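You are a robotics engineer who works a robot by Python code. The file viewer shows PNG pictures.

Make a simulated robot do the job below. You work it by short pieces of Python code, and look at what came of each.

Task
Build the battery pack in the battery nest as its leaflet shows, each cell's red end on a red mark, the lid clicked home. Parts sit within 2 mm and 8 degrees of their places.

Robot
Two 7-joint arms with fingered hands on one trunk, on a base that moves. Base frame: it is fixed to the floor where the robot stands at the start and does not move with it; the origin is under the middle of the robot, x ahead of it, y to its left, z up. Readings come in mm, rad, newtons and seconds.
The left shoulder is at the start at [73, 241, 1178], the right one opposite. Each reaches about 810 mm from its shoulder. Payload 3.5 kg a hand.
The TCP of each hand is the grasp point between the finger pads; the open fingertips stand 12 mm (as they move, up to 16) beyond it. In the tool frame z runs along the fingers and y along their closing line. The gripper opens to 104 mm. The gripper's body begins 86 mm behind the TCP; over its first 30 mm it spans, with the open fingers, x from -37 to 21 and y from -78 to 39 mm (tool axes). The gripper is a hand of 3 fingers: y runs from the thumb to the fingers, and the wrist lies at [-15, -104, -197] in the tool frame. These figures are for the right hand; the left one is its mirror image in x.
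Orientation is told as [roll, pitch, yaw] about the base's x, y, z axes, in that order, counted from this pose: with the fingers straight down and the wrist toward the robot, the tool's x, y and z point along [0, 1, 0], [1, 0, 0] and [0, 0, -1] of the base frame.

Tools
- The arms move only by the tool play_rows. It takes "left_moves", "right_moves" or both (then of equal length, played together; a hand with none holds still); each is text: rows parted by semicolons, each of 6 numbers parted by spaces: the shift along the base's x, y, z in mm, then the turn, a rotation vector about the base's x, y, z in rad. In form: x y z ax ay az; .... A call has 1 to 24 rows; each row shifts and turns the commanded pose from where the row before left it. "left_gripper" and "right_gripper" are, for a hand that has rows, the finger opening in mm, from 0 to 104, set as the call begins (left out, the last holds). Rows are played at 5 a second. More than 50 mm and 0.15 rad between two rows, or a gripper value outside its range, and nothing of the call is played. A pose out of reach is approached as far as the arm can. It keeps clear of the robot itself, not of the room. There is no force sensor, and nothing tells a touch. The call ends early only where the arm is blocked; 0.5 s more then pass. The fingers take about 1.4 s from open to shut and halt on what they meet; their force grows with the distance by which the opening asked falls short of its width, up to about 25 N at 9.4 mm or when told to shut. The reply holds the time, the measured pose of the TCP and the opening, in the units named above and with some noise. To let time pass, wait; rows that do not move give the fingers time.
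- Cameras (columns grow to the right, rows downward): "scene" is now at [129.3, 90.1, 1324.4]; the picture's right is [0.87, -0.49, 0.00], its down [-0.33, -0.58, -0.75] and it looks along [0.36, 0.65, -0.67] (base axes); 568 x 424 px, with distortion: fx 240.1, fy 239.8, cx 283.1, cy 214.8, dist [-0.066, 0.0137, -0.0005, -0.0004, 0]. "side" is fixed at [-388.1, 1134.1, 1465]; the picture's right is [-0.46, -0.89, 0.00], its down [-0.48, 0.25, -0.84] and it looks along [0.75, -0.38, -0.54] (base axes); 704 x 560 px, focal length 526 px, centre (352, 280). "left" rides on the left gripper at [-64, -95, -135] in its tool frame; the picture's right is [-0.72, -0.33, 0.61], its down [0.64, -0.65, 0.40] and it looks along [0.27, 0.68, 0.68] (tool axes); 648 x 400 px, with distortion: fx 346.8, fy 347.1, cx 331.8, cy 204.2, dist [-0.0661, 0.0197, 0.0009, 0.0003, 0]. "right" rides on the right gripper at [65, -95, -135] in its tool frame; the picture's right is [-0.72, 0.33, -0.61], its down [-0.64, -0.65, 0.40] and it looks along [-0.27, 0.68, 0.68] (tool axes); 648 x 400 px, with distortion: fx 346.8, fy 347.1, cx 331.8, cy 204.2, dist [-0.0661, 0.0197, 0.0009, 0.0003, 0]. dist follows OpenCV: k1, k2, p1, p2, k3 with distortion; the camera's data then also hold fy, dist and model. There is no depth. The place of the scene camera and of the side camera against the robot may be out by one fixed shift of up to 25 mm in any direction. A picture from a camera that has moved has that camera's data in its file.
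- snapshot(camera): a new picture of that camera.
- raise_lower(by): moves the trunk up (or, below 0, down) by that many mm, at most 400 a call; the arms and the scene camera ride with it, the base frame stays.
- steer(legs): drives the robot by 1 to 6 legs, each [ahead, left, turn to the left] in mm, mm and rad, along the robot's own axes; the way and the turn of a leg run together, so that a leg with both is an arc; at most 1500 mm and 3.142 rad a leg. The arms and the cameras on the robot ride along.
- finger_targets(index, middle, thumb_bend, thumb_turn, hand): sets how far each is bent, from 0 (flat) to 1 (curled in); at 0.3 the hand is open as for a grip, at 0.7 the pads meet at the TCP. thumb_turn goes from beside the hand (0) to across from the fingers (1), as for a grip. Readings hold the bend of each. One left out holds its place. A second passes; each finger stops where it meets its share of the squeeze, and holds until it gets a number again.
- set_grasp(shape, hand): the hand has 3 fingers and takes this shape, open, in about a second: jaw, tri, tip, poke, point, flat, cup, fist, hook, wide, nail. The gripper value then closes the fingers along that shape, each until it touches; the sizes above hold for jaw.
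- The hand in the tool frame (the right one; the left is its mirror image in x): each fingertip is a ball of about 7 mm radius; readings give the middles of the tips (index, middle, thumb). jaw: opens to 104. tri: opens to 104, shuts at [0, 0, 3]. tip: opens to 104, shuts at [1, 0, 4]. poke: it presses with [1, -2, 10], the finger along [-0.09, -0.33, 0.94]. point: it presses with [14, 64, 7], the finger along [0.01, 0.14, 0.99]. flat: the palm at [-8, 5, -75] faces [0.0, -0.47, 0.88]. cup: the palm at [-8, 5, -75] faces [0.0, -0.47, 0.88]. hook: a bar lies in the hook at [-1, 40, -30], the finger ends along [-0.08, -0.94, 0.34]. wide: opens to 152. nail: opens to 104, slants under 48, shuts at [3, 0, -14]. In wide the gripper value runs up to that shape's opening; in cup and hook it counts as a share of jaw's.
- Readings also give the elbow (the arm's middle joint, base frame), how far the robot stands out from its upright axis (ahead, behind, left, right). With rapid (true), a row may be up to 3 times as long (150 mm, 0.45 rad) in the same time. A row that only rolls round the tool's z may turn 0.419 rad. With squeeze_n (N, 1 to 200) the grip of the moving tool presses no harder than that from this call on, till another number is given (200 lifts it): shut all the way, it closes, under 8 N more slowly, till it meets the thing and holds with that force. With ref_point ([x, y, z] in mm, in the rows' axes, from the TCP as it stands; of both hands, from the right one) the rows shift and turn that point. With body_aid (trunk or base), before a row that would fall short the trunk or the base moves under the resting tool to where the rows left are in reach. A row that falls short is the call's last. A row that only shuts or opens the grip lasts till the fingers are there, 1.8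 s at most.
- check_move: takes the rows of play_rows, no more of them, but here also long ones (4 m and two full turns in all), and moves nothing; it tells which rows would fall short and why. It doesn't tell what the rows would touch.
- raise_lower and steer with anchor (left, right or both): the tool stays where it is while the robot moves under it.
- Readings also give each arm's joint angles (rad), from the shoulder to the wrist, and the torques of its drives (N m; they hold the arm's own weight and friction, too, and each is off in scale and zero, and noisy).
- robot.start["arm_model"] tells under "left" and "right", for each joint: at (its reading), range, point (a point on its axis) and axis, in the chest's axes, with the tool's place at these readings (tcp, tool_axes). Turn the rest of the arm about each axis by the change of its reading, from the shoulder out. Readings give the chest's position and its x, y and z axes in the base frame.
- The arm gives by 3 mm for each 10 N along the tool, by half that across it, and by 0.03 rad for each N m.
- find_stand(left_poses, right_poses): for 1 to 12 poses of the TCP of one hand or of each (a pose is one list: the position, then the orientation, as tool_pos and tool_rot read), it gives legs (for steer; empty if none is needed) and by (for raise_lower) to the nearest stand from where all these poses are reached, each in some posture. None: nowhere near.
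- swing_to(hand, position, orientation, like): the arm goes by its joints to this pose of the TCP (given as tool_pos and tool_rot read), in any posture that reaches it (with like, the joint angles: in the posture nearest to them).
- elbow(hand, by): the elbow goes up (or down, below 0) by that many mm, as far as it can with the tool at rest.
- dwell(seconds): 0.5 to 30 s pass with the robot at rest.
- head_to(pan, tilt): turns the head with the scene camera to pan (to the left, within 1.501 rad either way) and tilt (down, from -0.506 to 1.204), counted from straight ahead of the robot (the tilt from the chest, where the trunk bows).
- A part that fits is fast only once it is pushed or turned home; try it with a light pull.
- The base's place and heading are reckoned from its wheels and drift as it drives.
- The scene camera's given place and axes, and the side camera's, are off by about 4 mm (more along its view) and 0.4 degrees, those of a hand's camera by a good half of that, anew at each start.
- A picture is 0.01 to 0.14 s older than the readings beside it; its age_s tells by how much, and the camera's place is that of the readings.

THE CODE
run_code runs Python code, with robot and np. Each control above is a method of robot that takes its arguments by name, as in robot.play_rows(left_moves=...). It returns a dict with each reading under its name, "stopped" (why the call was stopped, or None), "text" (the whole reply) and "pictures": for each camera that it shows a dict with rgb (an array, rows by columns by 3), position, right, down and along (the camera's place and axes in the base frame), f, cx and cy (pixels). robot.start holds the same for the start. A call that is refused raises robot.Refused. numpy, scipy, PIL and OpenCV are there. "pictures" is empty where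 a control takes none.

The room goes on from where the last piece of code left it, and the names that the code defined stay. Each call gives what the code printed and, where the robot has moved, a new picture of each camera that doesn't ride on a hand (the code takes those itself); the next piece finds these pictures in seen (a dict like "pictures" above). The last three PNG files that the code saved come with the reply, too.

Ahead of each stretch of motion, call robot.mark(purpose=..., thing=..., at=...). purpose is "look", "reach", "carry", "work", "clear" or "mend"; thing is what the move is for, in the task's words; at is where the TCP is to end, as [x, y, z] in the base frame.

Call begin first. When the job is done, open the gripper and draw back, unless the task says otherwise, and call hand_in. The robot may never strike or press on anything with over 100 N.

Request:
begin()

```text
The code runs in /workdir/runs/start0.
time: 0.0
left_tool_pos: [348.3, 474.7, 1049.3]
left_tool_rot: [-0.002, -0.001, -0.001]
left_finger_gap: 103.5
left_shape: jaw
left_bend: [0.3, 0.3, 0.3, 0.97]
left_fingertips: [[-5.8, 57.7, 2.9], [11.2, 59.4, 4.7], [-0.4, -58.7, 1.8]]
left_joint angles: [-0.297, 1.079, 1.091, 2.224, 1.367, -1.665, 0.204]
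left_joint torques: [2.49, 13.58, 4.9, -0.14, -0.04, 0.87, -0.04]
left_elbow: [32.4, 517.8, 1063.0]
right_tool_pos: [340.6, 65.7, 1129.5]
right_tool_rot: [0.0, -0.001, -0.001]
right_finger_gap: 103.7
right_shape: jaw
right_bend: [0.3, 0.3, 0.3, 0.97]
right_fingertips: [[6.3, 58.2, 3.5], [-9.8, 58.0, 4.4], [-0.3, -59.2, 1.5]]
right_joint angles: [2.251, 0.002, -1.414, 1.986, 1.529, -1.759, 1.972]
right_joint torques: [9.52, 2.61, 5.16, -1.35, -0.42, -0.18, 0.11]
right_elbow: [328.8, -211.7, 1337.1]
trunk travel left (down, up): [-275.0, 479.0]
robot x, y, heading: [2.9, -3.3, -0.0]
stands out: [423.0, 240.0, 581.0, 295.0]
chest position: [53.5, 0.1, 1182.2]
chest axes: [[0.989, 0.0, -0.1482], [0.0, 1.0, 0.0], [0.1482, 0.0, 0.989]]
head pan, tilt: [1.061, 0.73]
at 0 s; pictures: scene, side
```

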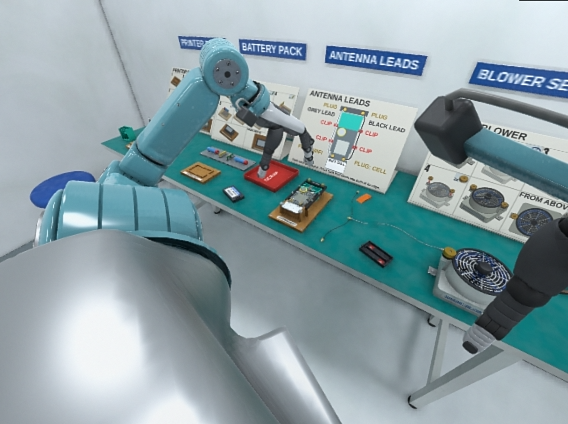

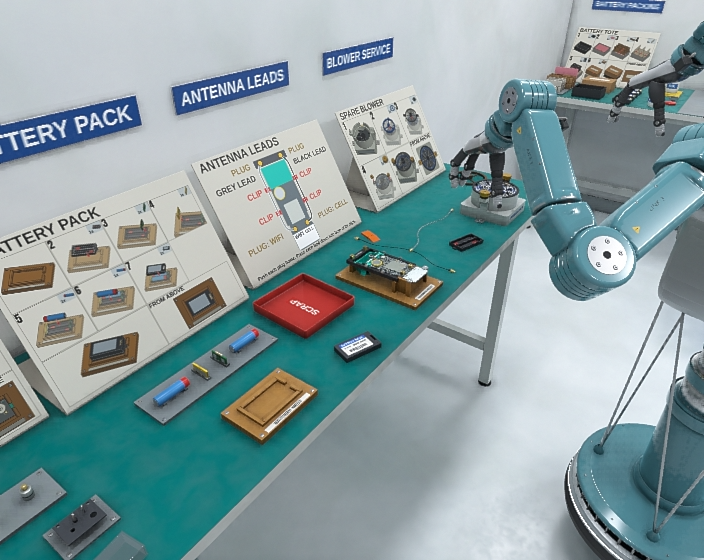

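```python
import numpy as np, cv2
from PIL import Image
print(robot.start.keys())
P=robot.start['pictures']
for k,v in P.items():
    print(k,{a:(b if a!='rgb' else b.shape) for a,b in v.items()})
def crop(p,x0,y0,x1,y1,s,name):
    im=Image.fromarray(p['rgb'][y0:y1,x0:x1]).resize(((x1-x0)*s,(y1-y0)*s),Image.BICUBIC); im.save(name)
crop(P['side'],0,160,260,420,4,'a.png')
crop(P['side'],120,260,400,460,4,'b.png')
print(robot.start['arm_model'])
```

```text
dict_keys(['stopped', 'text', 'time', 'left_tool_pos', 'left_tool_rot', 'left_finger_gap', 'left_shape', 'left_bend', 'left_fingertips', 'left_joint angles', 'left_joint torques', 'left_elbow', 'right_tool_pos', 'right_tool_rot', 'right_finger_gap', 'right_shape', 'right_bend', 'right_fingertips', 'right_joint angles', 'right_joint torques', 'right_elbow', 'trunk travel left (down, up)', 'robot x, y, heading', 'stands out', 'chest position', 'chest axes', 'head pan, tilt', 'pictures', 'arm_model'])
scene {'position': array([ 129.3,   90.1, 1324.4]), 'right': array([ 0.873 , -0.4878,  0.    ]), 'down': array([-0.3252, -0.582 , -0.7453]), 'along': array([ 0.3636,  0.6506, -0.6667]), 'f': 240.1, 'cx': 283.1, 'cy': 214.8, 'fy': 239.8, 'dist': array([-0.066 ,  0.0137, -0.0005, -0.0004,  0.    ]), 'model': 'radial', 'age_s': 0.051, 'rgb': (424, 568, 3)}
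right {'position': array([ 245.2,  130.8, 1264.5]), 'right': array([ 0.3272, -0.7195,  0.6125]), 'down': array([-0.6516, -0.6413, -0.4052]), 'along': array([ 0.6844, -0.2666, -0.6787]), 'f': 346.8, 'cx': 331.8, 'cy': 204.2, 'fy': 347.1, 'dist': array([-0.0661,  0.0197,  0.0009,  0.0003,  0.    ]), 'model': 'radial', 'age_s': 0.055, 'rgb': (400, 648, 3)}
left {'position': array([ 252.3,  410.9, 1185.6]), 'right': array([-0.327 , -0.7185, -0.6139]), 'down': array([-0.6516,  0.6419, -0.4043]), 'along': array([ 0.6845,  0.2678, -0.678 ]), 'f': 346.8, 'cx': 331.8, 'cy': 204.2, 'fy': 347.1, 'dist': array([-0.0661,  0.0197,  0.0009,  0.0003,  0.    ]), 'model': 'radial', 'age_s': 0.032, 'rgb': (400, 648, 3)}
side {'position': array([-388.1, 1134.1, 1465. ]), 'right': array([-0.4566, -0.8897,  0.    ]), 'down': array([-0.4791,  0.2459, -0.8426]), 'along': array([ 0.7497, -0.3847, -0.5385]), 'f': 525.6, 'cx': 352.0, 'cy': 280.0, 'age_s': 0.104, 'rgb': (560, 704, 3)}
{'left': {'at': [-0.29706, 1.07949, 1.09118, 2.22337, 1.36589, -1.66452, 0.20455], 'range': [[-1.15192, 2.96706], [-0.40143, 2.56563], [-2.56563, 2.56563], [0.03491, 2.51327], [-2.86234, 2.86234], [-2.00713, 2.00713], [-3.00197, 3.00197]], 'point': [[20.0, 173.5, 0.0], [20.0, 240.5, 0.0], [7.5, 320.3, -40.8], [-2.4, 518.5, -118.4], [61.0, 527.8, -50.3], [177.7, 489.4, 93.8], [217.0, 489.4, 55.2]], 'axis': [[0.0, -1.0, 0.0], [0.9562, 0.0, -0.2927], [0.1381, -0.8817, 0.4511], [0.7293, -0.2177, -0.6487], [-0.6163, 0.2029, -0.7609], [-0.1427, -0.979, -0.1455], [-0.7133, -0.0002, 0.7008]], 'slides': [False, False, False, False, False, False, False], 'tcp': [310.2, 474.4, -85.8], 'tool_axes': [[0.0004, 1.0, 0.0007], [0.989, -0.0005, 0.1479], [0.1479, 0.0006, -0.989]]}, 'right': {'at': [2.2506, 0.00105, -1.41337, 1.98688, 1.52856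, -1.75964, 1.9724], 'range': [[-1.15192, 2.96706], [-0.40143, 2.56563], [-2.56563, 2.56563], [0.03491, 2.51327], [-2.86234, 2.86234], [-2.00713, 2.00713], [-3.00197, 3.00197]], 'point': [[20.0, -173.5, 0.0], [20.0, -240.5, 0.0], [90.4, -240.6, 56.9], [251.7, -212.5, 193.1], [235.1, -120.5, 198.4], [158.6, 50.6, 171.6], [197.9, 50.6, 133.0]], 'axis': [[0.0, -1.0, 0.0], [0.6287, 0.0, -0.7776], [0.7776, -0.0011, 0.6287], [-0.6211, -0.1568, 0.7679], [-0.4037, 0.9038, -0.1419], [0.6449, 0.3912, 0.6565], [0.7131, 0.0007, -0.701]], 'slides': [False, False, False, False, False, False, False], 'tcp': [291.1, 65.8, -8.1], 'tool_axes': [[-0.0007, 1.0, 0.0003], [0.989, 0.0007, 0.1477], [0.1477, 0.0004, -0.989]]}}
at 0 s; pictures: a.png, b.png
```

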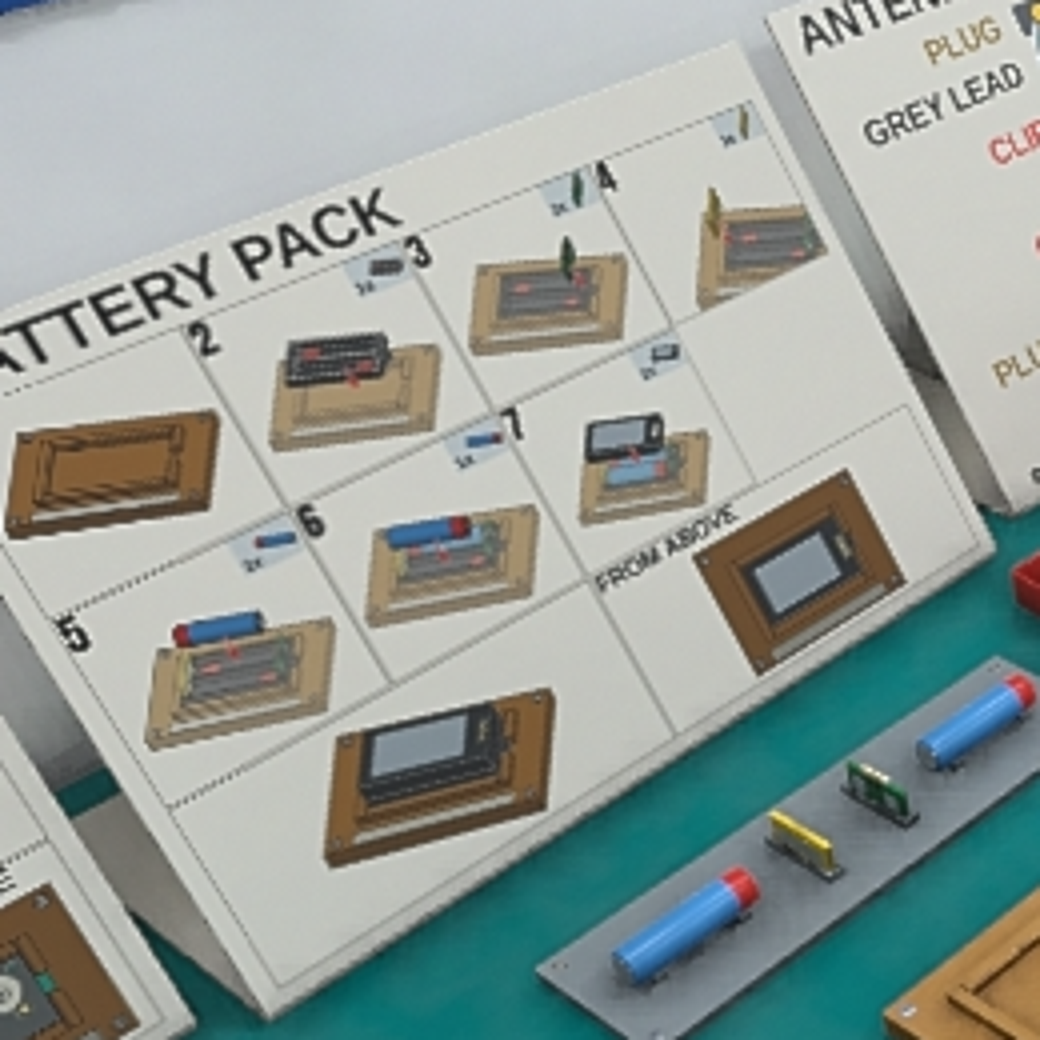

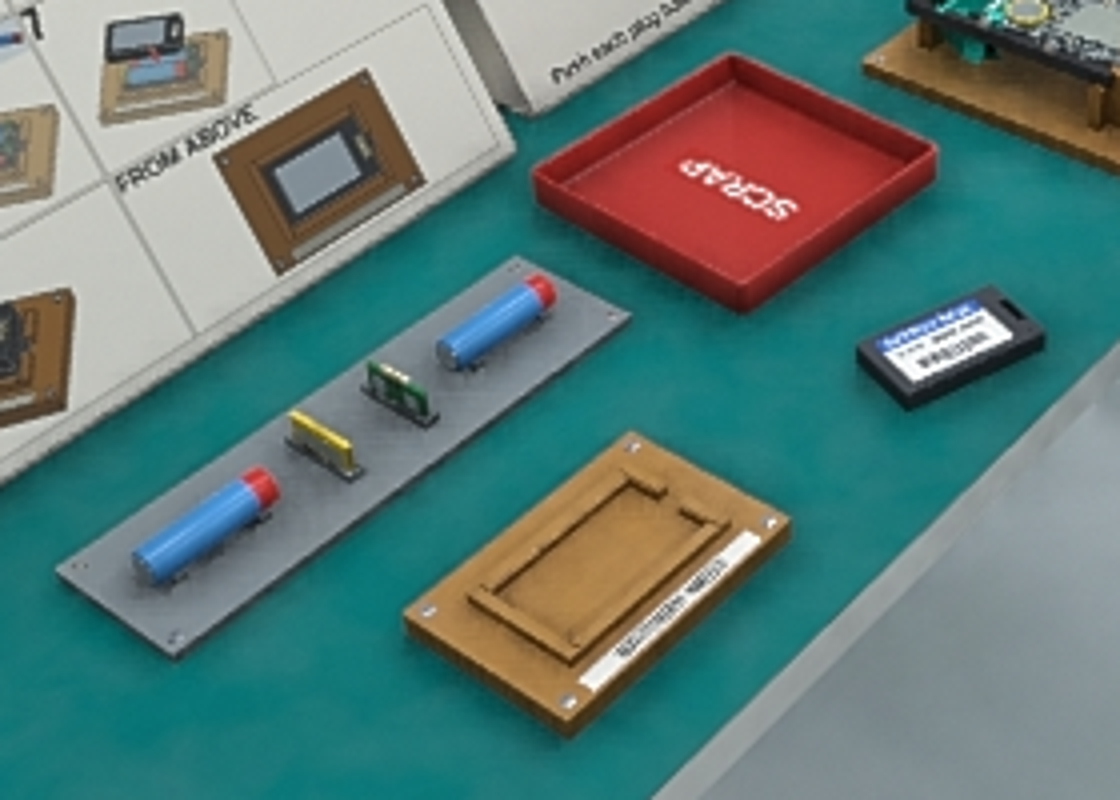

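```python
Image.fromarray(P['left']['rgb']).resize((1296,800),Image.BICUBIC).save('a.png')
Image.fromarray(P['right']['rgb']).resize((1296,800),Image.BICUBIC).save('b.png')
crop(P['scene'],150,90,430,290,4,'c.png')
```

```text
at 0 s; pictures: a.png, b.png, c.png
```

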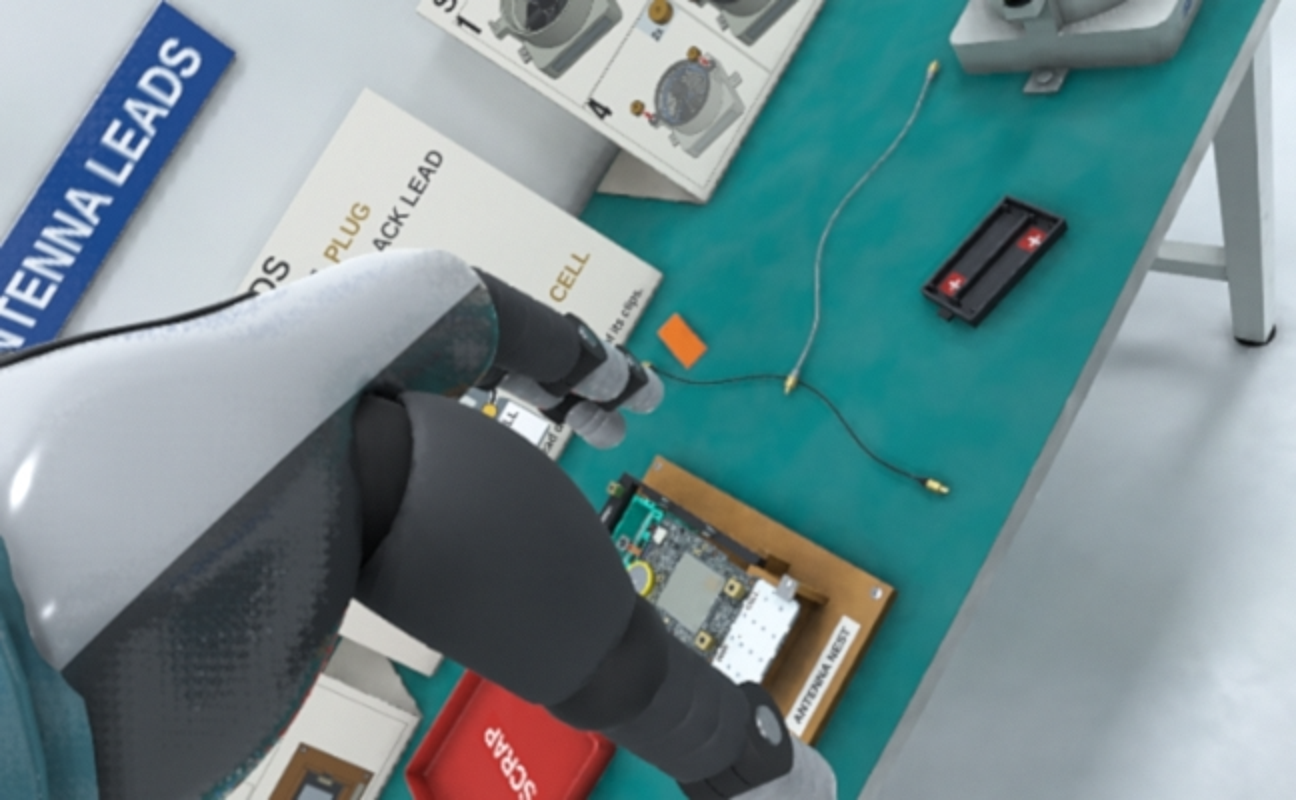

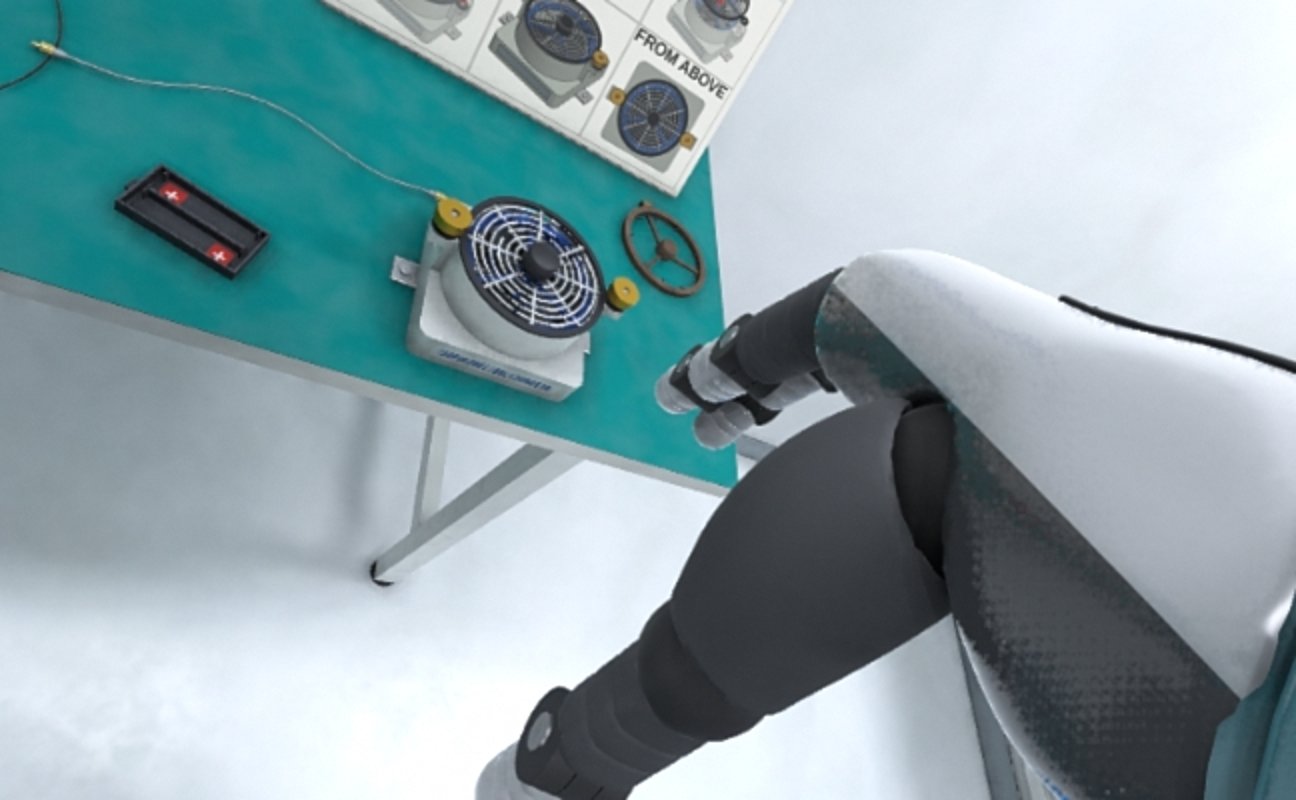

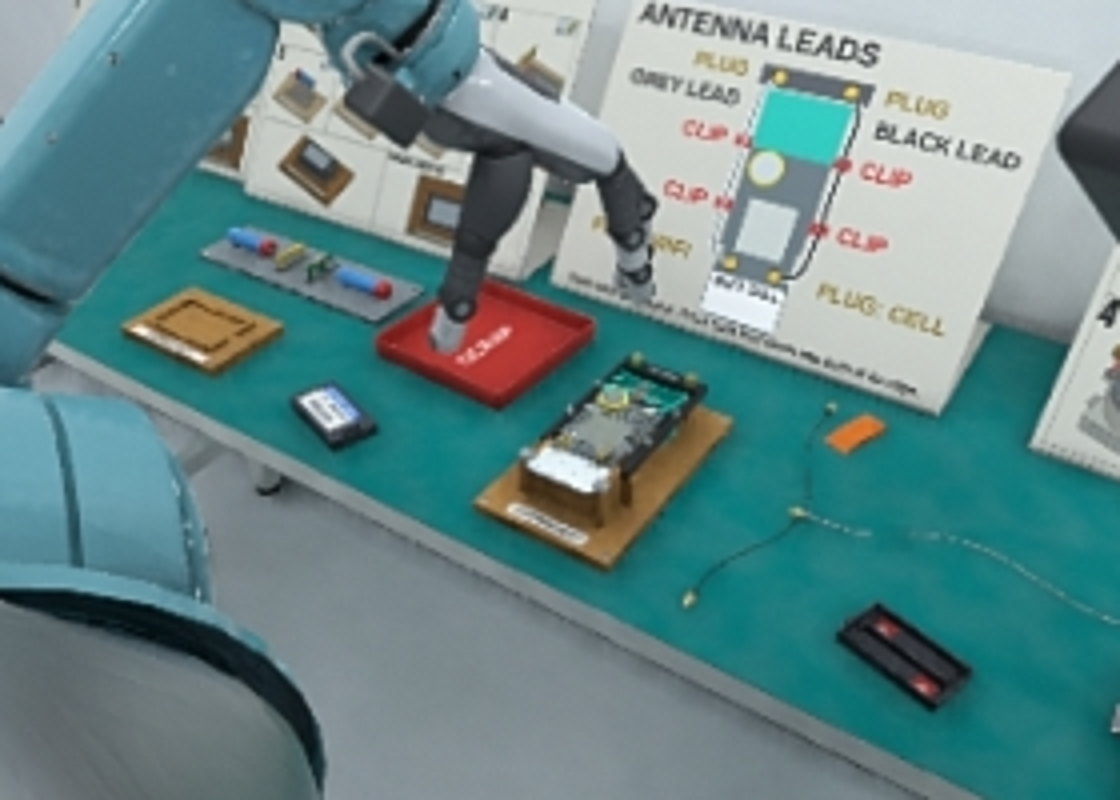

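```python
from scipy.spatial.transform import Rotation as Rot
from scipy.optimize import least_squares
np.set_printoptions(precision=2,suppress=True,linewidth=150)
def Kd(p):
    K=np.array([[p['f'],0,p['cx']],[0,p.get('fy',p['f']),p['cy']],[0,0,1.]])
    return K,np.array(p.get('dist',np.zeros(5)),float)
def Rc(p):
    R=np.array([p['right'],p['down'],p['along']],float).T
    U,S,V=np.linalg.svd(R); return U@V
def ray(p,u,v):
    K,d=Kd(p)
    x=cv2.undistortPointsIter(np.array([[[u,v]]],float),K,d,None,None,(cv2.TERM_CRITERIA_COUNT|cv2.TERM_CRITERIA_EPS,50,1e-9))[0,0]
    r=Rc(p)@np.array([x[0],x[1],1.]); return np.array(p['position'],float),r/np.linalg.norm(r)
def onz(p,u,v,z):
    o,r=ray(p,u,v); return o+r*(z-o[2])/r[2]
def proj(p,X):
    X=np.atleast_2d(np.array(X,float)); K,d=Kd(p)
    c=(X-np.array(p['position']))@Rc(p)
    return cv2.projectPoints(c,np.zeros(3),np.zeros(3),K,d)[0][:,0]
def tri(*obs):
    A=np.zeros((3,3));b=np.zeros(3);rs=[]
    for p,u,v in obs:
        o,r=ray(p,u,v);M=np.eye(3)-np.outer(r,r);A+=M;b+=M@o;rs.append((o,M))
    X=np.linalg.solve(A,b); return X,[round(float(np.linalg.norm(M@(X-o))),1) for o,M in rs]
L,R_,S,C=P['left'],P['right'],P['side'],P['scene']
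h=lambda u,v,s=2,x0=0,y0=0:((u+.5)/s-.5+x0,(v+.5)/s-.5+y0)
print('plus1',tri((L,*h(955,286)),(R_,*h(172,194))))
print('plus2',tri((L,*h(1034,240)),(R_,*h(220,256))))
print('plug',tri((L,*h(791,383)),(R_,*h(44,47))))
print('plug2',tri((L,*h(934,68)),(R_,*h(440,196))))
print('screw',tri((L,*h(1045,78)),(R_,*h(404,270))))
print('plus1 scene',tri((L,*h(955,286)),(R_,*h(172,194)),(C,*h(886,629,4,150,90))))
print('nest',tri((S,*h(569,702,4,120,260)),(C,*h(128,326,4,150,90))))
```

```text
plus1 (array([542.02, 344.42, 808.55]), [1.1, 1.1])
plus2 (array([529.24, 293.56, 808.12]), [0.1, 0.1])
plug (array([565.16, 464.94, 813.03]), [0.8, 0.8])
plug2 (array([714.24, 232.16, 810.23]), [0.9, 0.9])
screw (array([622.44, 205.25, 812.57]), [0.1, 0.1])
plus1 scene (array([541.34, 344.05, 817.71]), [6.2, 4.2, 9.6])
nest (array([ 174.86, 1004.19,  822.5 ]), [2.0, 2.0])
at 0 s; pictures: none, as the robot has not moved
```

```python
def ortho(p,cx,cy,z,w,hh,s,ang=0.,interp=cv2.INTER_CUBIC):
    # picture: up = direction ang (from +x), right = ang-90deg ; s px per mm
    W,H=int(w*s),int(hh*s)
    a=np.array([np.cos(ang),np.sin(ang)]);r=np.array([np.sin(ang),-np.cos(ang)])
    uu,vv=np.meshgrid((np.arange(W)-W/2)/s,(H/2-np.arange(H))/s)
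    X=np.stack([cx+uu*r[0]+vv*a[0],cy+uu*r[1]+vv*a[1],np.full_like(uu,z)],-1).reshape(-1,3)
    c=(X-np.array(p['position']))@Rc(p);K,d=Kd(p)
    x=c[:,0]/c[:,2];y=c[:,1]/c[:,2];r2=x*x+y*y
    k=1+d[0]*r2+d[1]*r2*r2
    xd=x*k+2*d[2]*x*y+d[3]*(r2+2*x*x);yd=y*k+d[2]*(r2+2*y*y)+2*d[3]*x*y
    u=K[0,0]*xd+K[0,2];v=K[1,1]*yd+K[1,2]
    u[c[:,2]<1]=-10
    return cv2.remap(p['rgb'],u.reshape(H,W).astype('f4'),v.reshape(H,W).astype('f4'),interp)
def sv(a,n): Image.fromarray(a).save(n)
for u,v in [(185,560),(300,440),(420,322),(520,224)]: print(onz(S,u,v,805))
for u,v in [(1270,0),(1060,420),(865,795)]: print('L',onz(L,*h(u,v),805))
for u,v in [(0,272),(400,390),(730,487)]: print('R',onz(R_,*h(u,v),805))
sv(ortho(S,450,650,805,1200,600,1.1,np.radians(26)),'a.png')
sv(ortho(C,450,650,805,1200,600,1.1,np.radians(26)),'b.png')
```

```text
[  39.37 1153.46  805.  ]
[150.68 949.93 805.  ]
[322.53 611.01 805.  ]
[574.94 111.49 805.  ]
L [555.05 106.31 805.  ]
L [429.   359.67 805.  ]
L [328.13 557.58 805.  ]
R [431.35 355.25 805.  ]
R [538.57 144.96 805.  ]
R [ 688.19 -150.14  805.  ]
at 0 s; pictures: a.png, b.png
```

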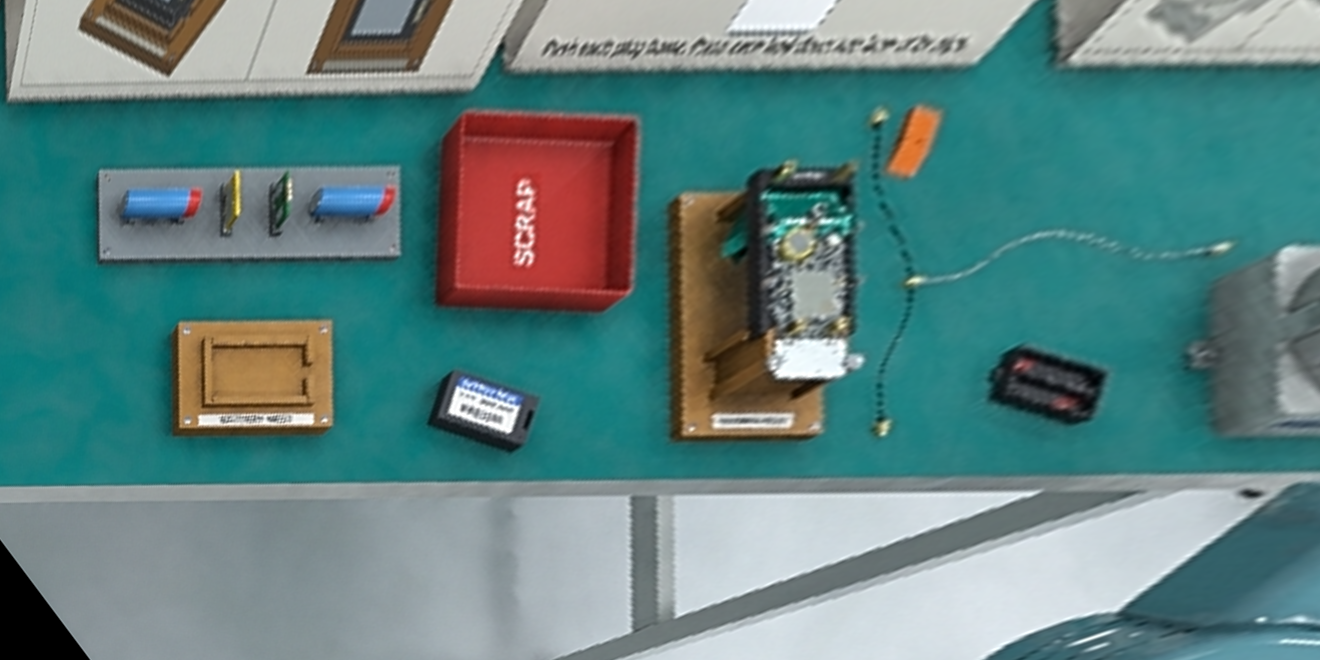

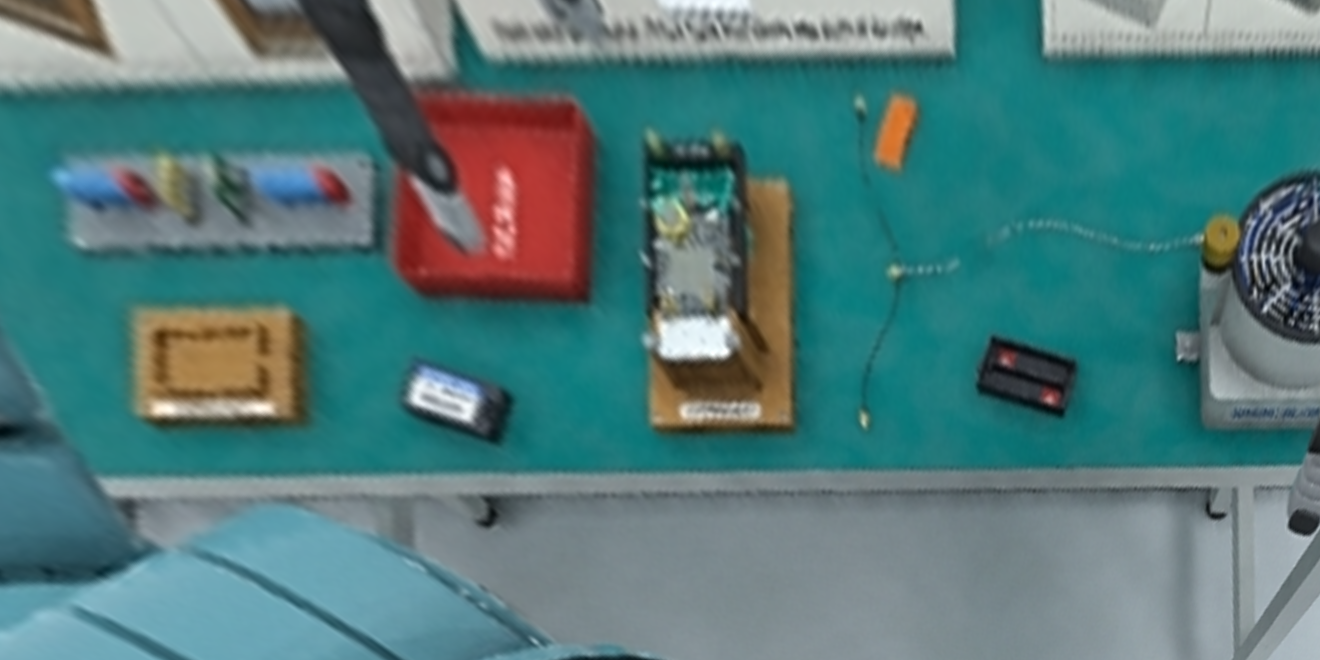

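```python
st=robot.start
def rows(lst): return '; '.join(' '.join('%.4f'%x for x in r) for r in lst)
r=robot.check_move(left_moves=rows([[50,-230,-200,0,0,0],[0,0,0,0,0,-1.57],[0,0,0,0,0,-0.8],[0,0,0,0,0,-0.8]]))
print(r)
r=robot.check_move(left_moves=rows([[50,-230,-200,0,0,0],[0,0,0,0,0,0.8],[0,0,0,0,0,0.8],[0,0,0,0,0,0.8]]))
print(r)
```

```text
{'stopped': None, 'text': 'every row is in reach\nleft fingertips at the last pose, as now bent (base frame): [[340.0, 252.0, 847.0], [338.0, 235.0, 846.0], [456.0, 243.0, 848.0]]', 'every row is in reach': '', 'left fingertips at the last pose, as now bent (base frame)': [[340.0, 252.0, 847.0], [338.0, 235.0, 846.0], [456.0, 243.0, 848.0]], 'pictures': {}}
{'stopped': None, 'text': 'left hand would fall short: row 4 (row 4: joint 6, 7 at its end (1 is at the shoulder); short by 1.0 mm and 0.803 rad; another posture of the arm reaches the last pose; with body_aid the robot looks for a place from which the rows are in reach)\nleft fingertips at the last pose, as now bent (base frame): [[359.0, 288.0, 847.0], [346.0, 276.0, 846.0], [441.0, 205.0, 848.0]]', 'left hand would fall short': 'row 4 (row 4: joint 6, 7 at its end (1 is at the shoulder); short by 1.0 mm and 0.803 rad; another posture of the arm reaches the last pose; with body_aid the robot looks for a place from which the rows are in reach)', 'left fingertips at the last pose, as now bent (base frame)': [[359.0, 288.0, 847.0], [346.0, 276.0, 846.0], [441.0, 205.0, 848.0]], 'pictures': {}}
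at 0 s; pictures: scene, side
```

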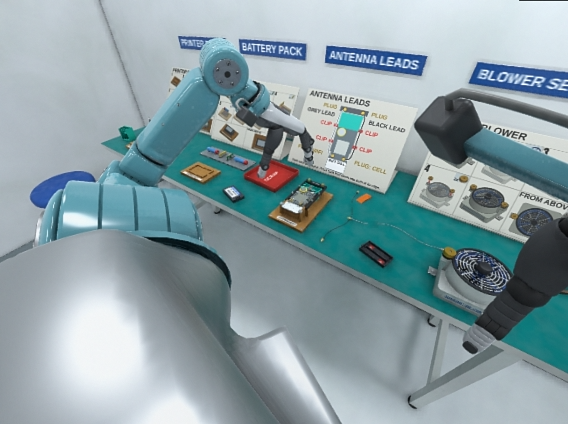

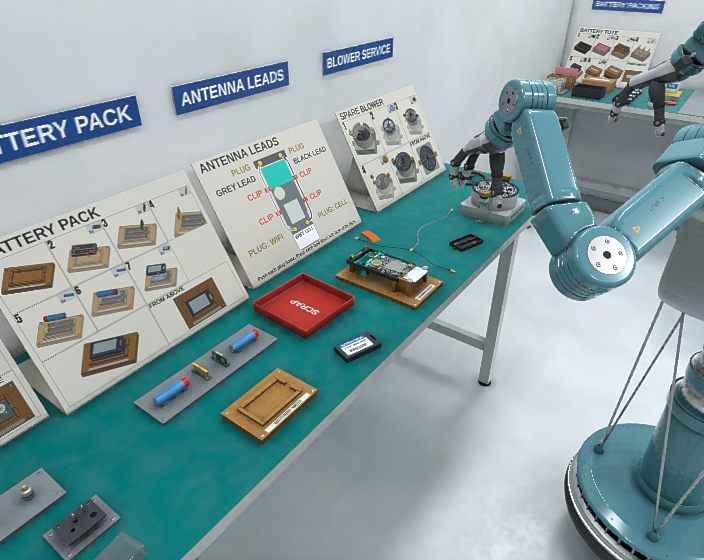

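```python
def snap(cam,n=1):
    ps=[robot.snapshot(camera=cam)['pictures'][cam] for i in range(n)]
    p=dict(ps[-1])
    if n>1:
        p['rgb']=np.clip(np.mean([q['rgb'].astype(float) for q in ps],0)+.5,0,255).astype('u1')
        for k in ('position','right','down','along'): p[k]=np.mean([q[k] for q in ps],0)
    return p
def crop(p,x0,y0,x1,y1,s,name=None,g=1.0):
    a=cv2.resize(p['rgb'][y0:y1,x0:x1],None,fx=s,fy=s,interpolation=cv2.INTER_CUBIC)
    a=(255*(a/255.)**g).astype('u1')
    if name: sv(a,name)
    return a
r=robot.snapshot(camera='left'); print(r['text'])
L0=snap('left',6);R0=snap('right',6);S0=snap('side',6)
sv(np.hstack([crop(L0,450,90,550,170,7,g=.55),crop(R0,45,70,145,150,7,g=.55)]),'a.png')
crop(S0,50,190,210,330,8,'b.png')
```

```text
taken
at 0 s; pictures: a.png, b.png
```

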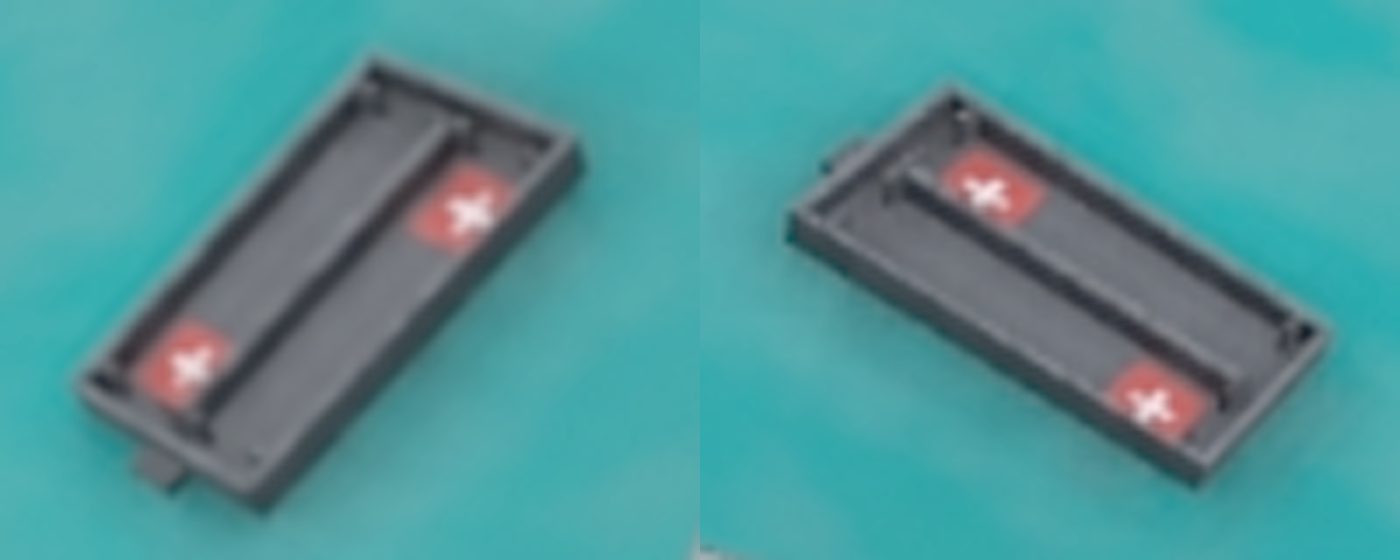

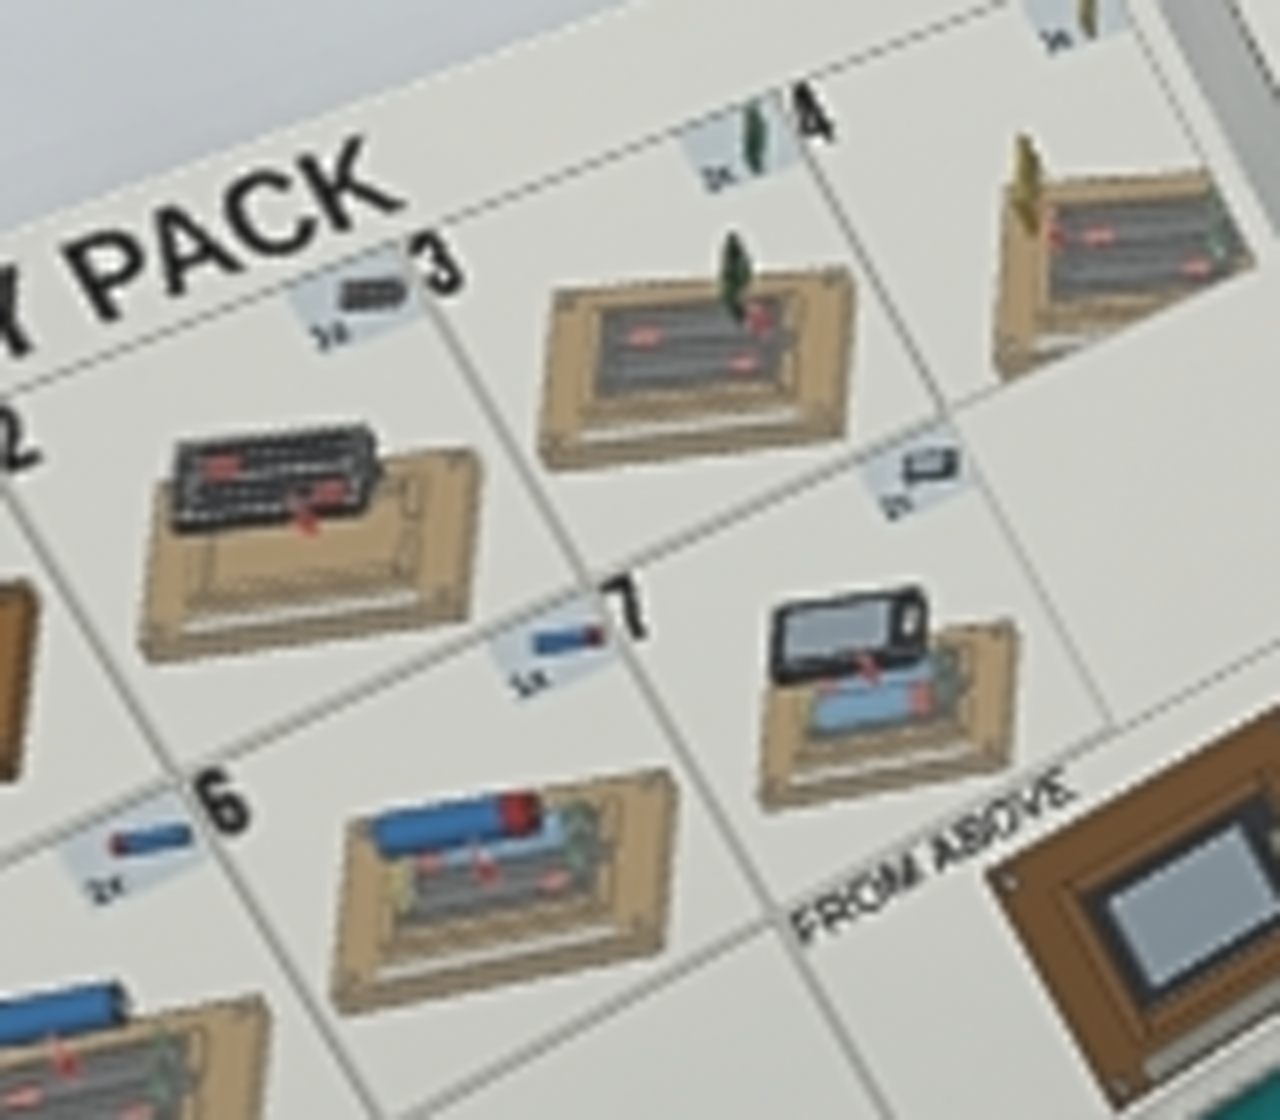

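```python
cs=[]
for a,b in [((75,380),(950,85)),((262,497),(787,208)),((580,133),(1203,468)),((372,57),(1335,328))]:
    X,e=tri((L0,*h(*a,7,450,90)),(R0,*h(b[0]-700,b[1],7,45,70)));cs.append(X);print(X,e)
cs=np.array(cs);print(cs.mean(0),[np.linalg.norm(cs[i]-cs[(i+1)%4]) for i in range(4)])
d=(cs[0]+cs[1]-cs[2]-cs[3]);print(np.degrees(np.arctan2(d[1],d[0])))
print('bottom',tri((L0,*h(266,518,7,450,90)),(R0,*h(787-700,240,7,45,70))),tri((L0,*h(586,168,7,450,90)),(R0,*h(1200-700,490,7,45,70))))
# nest from side + scene
for u,v in [(429,611),(569,702),(769,523),(633,447)]: print(onz(S,*h(u,v,4,120,260),815))
lp=np.array(st['left_tool_pos'])
for tgt in [(380,0),(380,60),(380,120),(420,60),(420,120)]:
    r=robot.check_move(left_moves=rows([[tgt[0]-lp[0],tgt[1]-lp[1],-120,0,0,0],[0,0,0,0,0,-1.57],[0,0,0,0,0,-0.8],[0,0,0,0,0,-0.8],[0,0,-105,0,0,0],[0,0,0,0,0,-0.2]]))
    print(tgt,r['text'][:250])
```

```text
[549.48 360.81 818.44] [0.2, 0.2]
[505.19 354.13 818.51] [1.4, 1.4]
[519.59 276.12 817.86] [0.2, 0.2]
[564.54 283.98 815.91] [0.7, 0.7]
[534.7  318.76 817.68] [np.float64(44.79717868243938), np.float64(79.32872958069187), np.float64(45.67586846066304), np.float64(78.3398255034559)]
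100.77267248697218
bottom (array([507.18, 354.63, 808.18]), [0.4, 0.4]) (array([521.45, 276.45, 807.15]), [0.2, 0.2])
[ 250.63 1038.01  815.  ]
[ 178.8  1002.33  815.  ]
[233.25 893.2  815.  ]
[305.34 928.67 815.  ]
(380, 0) left hand would fall short: row 1, 2, 3, 4, 5, 6 (row 1: joint 4 at its end (1 is at the shoulder); short by 385.0 mm and 0.0 rad; another posture of the arm reaches the last pose; with body_aid the robot looks for a place from which the rows are in 
(380, 60) left hand would fall short: row 1, 2 (row 1: joint 4 at its end (1 is at the shoulder); short by 326.0 mm and 0.0 rad; another posture of the arm reaches the last pose; with body_aid the robot looks for a place from which the rows are in reach)
left 
(380, 120) left hand would fall short: row 1, 2 (row 1: joint 4 at its end (1 is at the shoulder); short by 268.0 mm and 0.0 rad; another posture of the arm reaches the last pose; with body_aid the robot looks for a place from which the rows are in reach)
left 
(420, 60) left hand would fall short: row 1, 2, 3, 4, 5, 6 (row 1: joint 4 at its end (1 is at the shoulder); short by 314.0 mm and 0.0 rad; another posture of the arm reaches the last pose; with body_aid the robot looks for a place from which the rows are in 
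(420, 120) left hand would fall short: row 1, 2, 4, 5, 6 (row 1: joint 4 at its end (1 is at the shoulder); short by 251.0 mm and 0.0 rad; another posture of the arm reaches the last pose; with body_aid the robot looks for a place from which the rows are in rea
at 0 s; pictures: scene, side
```

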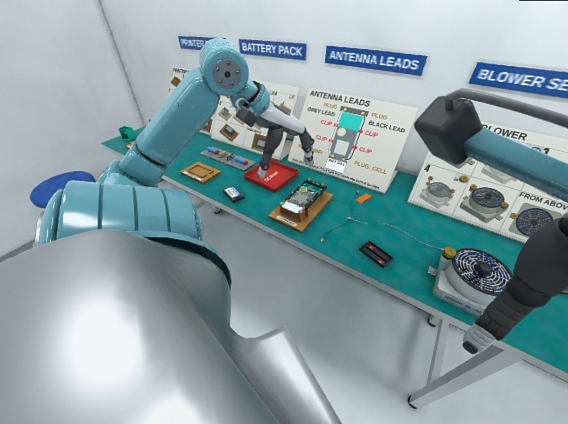

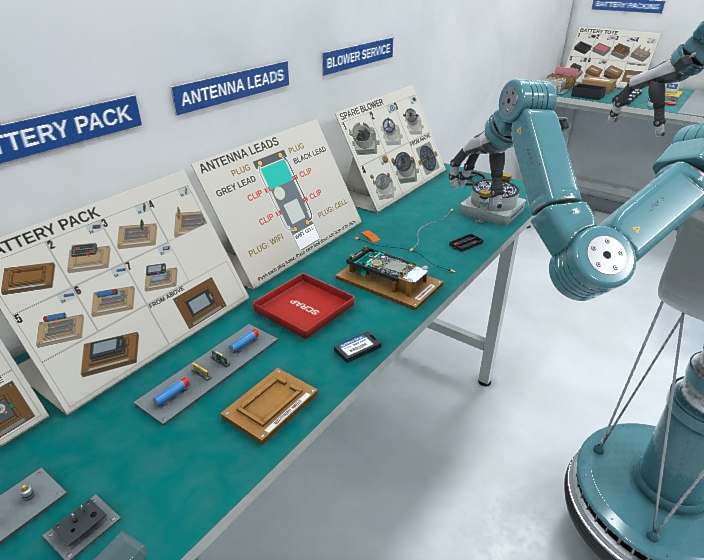

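```python
import re
def chk(**k):
    t=robot.check_move(**k)['text']; t=t.split('\n')[0]
    return re.sub(r'; with body_aid[^)]*','',t).replace('(1 is at the shoulder)','')
for tgt in [(380,60),(380,120),(380,180),(420,120),(420,180),(350,60),(350,120)]:
    print(tgt,chk(left_moves=rows([[187,-155,-230,0,0,0.19],[0,0,90,0,0,0],[tgt[0]-535,tgt[1]-320,0,0,0,-1.19],[0,0,0,0,0,-1.2],[0,0,-30,0,0,-0.95],[0,0,-55,0,0,0],[0,0,0,0,0,-0.1]]))[:300])
```

```text
(380, 60) every row is in reach
(380, 120) every row is in reach
(380, 180) every row is in reach
(420, 120) every row is in reach
(420, 180) every row is in reach
(350, 60) every row is in reach
(350, 120) every row is in reach
at 0 s; pictures: scene, side
```

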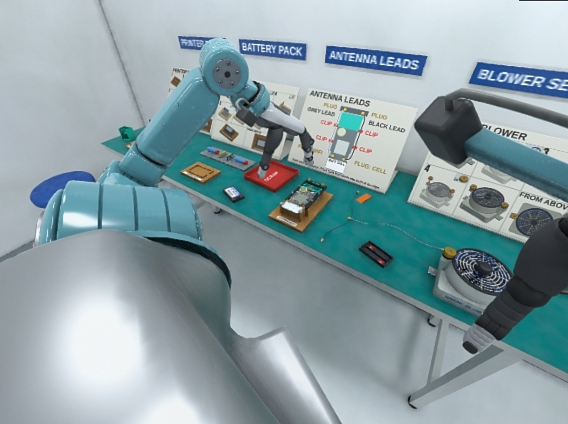

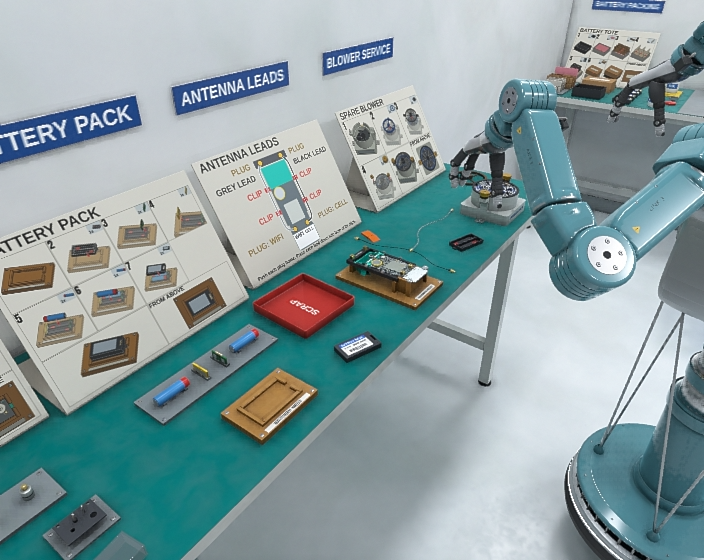

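```python
R0m=np.array([[0,1,0],[1,0,0],[0,0,-1.]]).T
def Rtool(rpy): return Rot.from_euler('xyz',rpy).as_matrix()@R0m
cmd={hd:[np.array(st[hd+'_tool_pos'],float),Rot.from_euler('xyz',[0,0,0])] for hd in('left','right')}
last=st
def show(r,hd):
    print(hd,'t',r['time'],'stop',r['stopped'],'pos',r[hd+'_tool_pos'],'rot',r[hd+'_tool_rot'],'gap',r[hd+'_finger_gap'],'tips',r[hd+'_fingertips'],'| cmd',cmd[hd][0],np.round(cmd[hd][1].as_euler('xyz'),3).tolist())
def plan(hd,wps,v=40.,w=0.13,n=None,ease=True):
    """wps: list of (pos, rotvec_increment) ; one smooth run through them"""
    p=cmd[hd][0].copy();pts=[p];inc=[]
    for q,rv in wps: pts.append(np.array(q,float));inc.append(np.array(rv,float))
    cost=[max(np.linalg.norm(pts[i+1]-pts[i])/v,np.linalg.norm(inc[i])/w,1e-6) for i in range(len(inc))]
    T=np.r_[0,np.cumsum(cost)]
    if n is None: n=int(np.ceil(T[-1]))+(2 if ease and T[-1]>1.5 else 0)
    n=max(n,1)
    ww=np.ones(n)
    if ease and n>=4: ww[0]=.4;ww[-1]=.3;ww[-2]=.75;ww[1]=.85
    s=np.r_[0,np.cumsum(ww)];s=s/s[-1]*T[-1]
    Rs=[cmd[hd][1]]
    for rv in inc: Rs.append(Rot.from_rotvec(rv)*Rs[-1])
    out=[];pp=p;RR=Rs[0]
    for t in s[1:]:
        i=min(np.searchsorted(T,t,side='left')-1,len(inc)-1);i=max(i,0);f=(t-T[i])/cost[i]
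        q=pts[i]+f*(pts[i+1]-pts[i]);Rq=Rot.from_rotvec(inc[i]*f)*Rs[i]
        out.append(np.r_[q-pp,(Rq*RR.inv()).as_rotvec()]);pp=q;RR=Rq
    return out
def play(left=None,right=None,lg=None,rg=None,quiet=False,**k):
    global last
    n=max(len(left or []),len(right or []))
    for i0 in range(0,n,24):
        a=dict(k)
        for hd,rw,g in(('left',left,lg),('right',right,rg)):
            if rw is None: continue
            rw=(list(rw)+[np.zeros(6)]*n)[:n][i0:i0+24]
            a[hd+'_moves']=rows(rw)
            if g is not None and i0==0: a[hd+'_gripper']=g
        r=robot.play_rows(**a);last=r
        for hd,rw in(('left',left),('right',right)):
            if rw is None: continue
            for x in (list(rw)+[np.zeros(6)]*n)[:n][i0:i0+24]:
                x=np.round(np.array(x,float),4);cmd[hd][0]=cmd[hd][0]+x[:3];cmd[hd][1]=Rot.from_rotvec(x[3:])*cmd[hd][1]
            if not quiet or r['stopped']: show(r,hd)
        if r['stopped']: print(r['text']);break
    return r
Z=[0,0,0]
def yz(a): return [0,0,np.radians(a)]
robot.mark(purpose='reach',thing='battery shell',at=[535,319,824])
r=play(left=plan('left',[((533,319,880),yz(10.8))]),lg=68)
print(r['text'])
L1=snap('left',4);crop(L1,0,0,648,400,2,'a.png',g=.8);rL1=r
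```

```text
left t 2.5 stop None pos [533.6, 319.3, 880.2] rot [-0.002, 0.003, 0.186] gap 67.5 tips [[-6.2, 40.6, 4.1], [10.9, 41.1, 4.2], [0.7, -42.1, 3.8]] | cmd [533. 319. 880.] [0.0, 0.0, 0.188]
time: 2.5
left_tool_pos: [533.6, 319.3, 880.2]
left_tool_rot: [-0.002, 0.003, 0.186]
left_finger_gap: 67.5
left_shape: jaw
left_bend: [0.44, 0.44, 0.44, 0.99]
left_fingertips: [[-6.2, 40.6, 4.1], [10.9, 41.1, 4.2], [0.7, -42.1, 3.8]]
left_joint angles: [-0.944, 2.246, 0.583, 1.943, 0.801, -0.763, 1.653]
left_joint torques: [12.84, 4.0, 5.51, -0.95, -0.4, 0.11, 0.02]
left_elbow: [262.8, 466.5, 1245.7]
right_tool_pos: [340.6, 65.7, 1129.5]
right_tool_rot: [0.0, -0.001, -0.001]
right_finger_gap: 103.7
right_shape: jaw
right_bend: [0.3, 0.3, 0.3, 0.97]
right_fingertips: [[6.3, 58.2, 3.5], [-9.8, 58.0, 4.4], [-0.3, -59.2, 1.5]]
right_joint angles: [2.255, 0.0, -1.408, 1.984, 1.532, -1.763, 1.97]
right_joint torques: [8.92, 3.33, 4.99, -1.17, -0.44, -0.14, 0.12]
right_elbow: [330.2, -211.4, 1332.8]
left joints allow a turn about the tool's z of: [0.698, -1.047]
trunk travel left (down, up): [-275.0, 479.0]
robot x, y, heading: [2.9, -3.3, -0.0]
stands out: [602.0, 240.0, 544.0, 295.0]
chest position: [54.2, 0.8, 1179.9]
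chest axes: [[0.9887, 0.0, -0.15], [0.0, 1.0, 0.0], [0.15, 0.0, 0.9887]]
head pan, tilt: [1.061, 0.73]
at 2 s; pictures: scene, side, a.png
```

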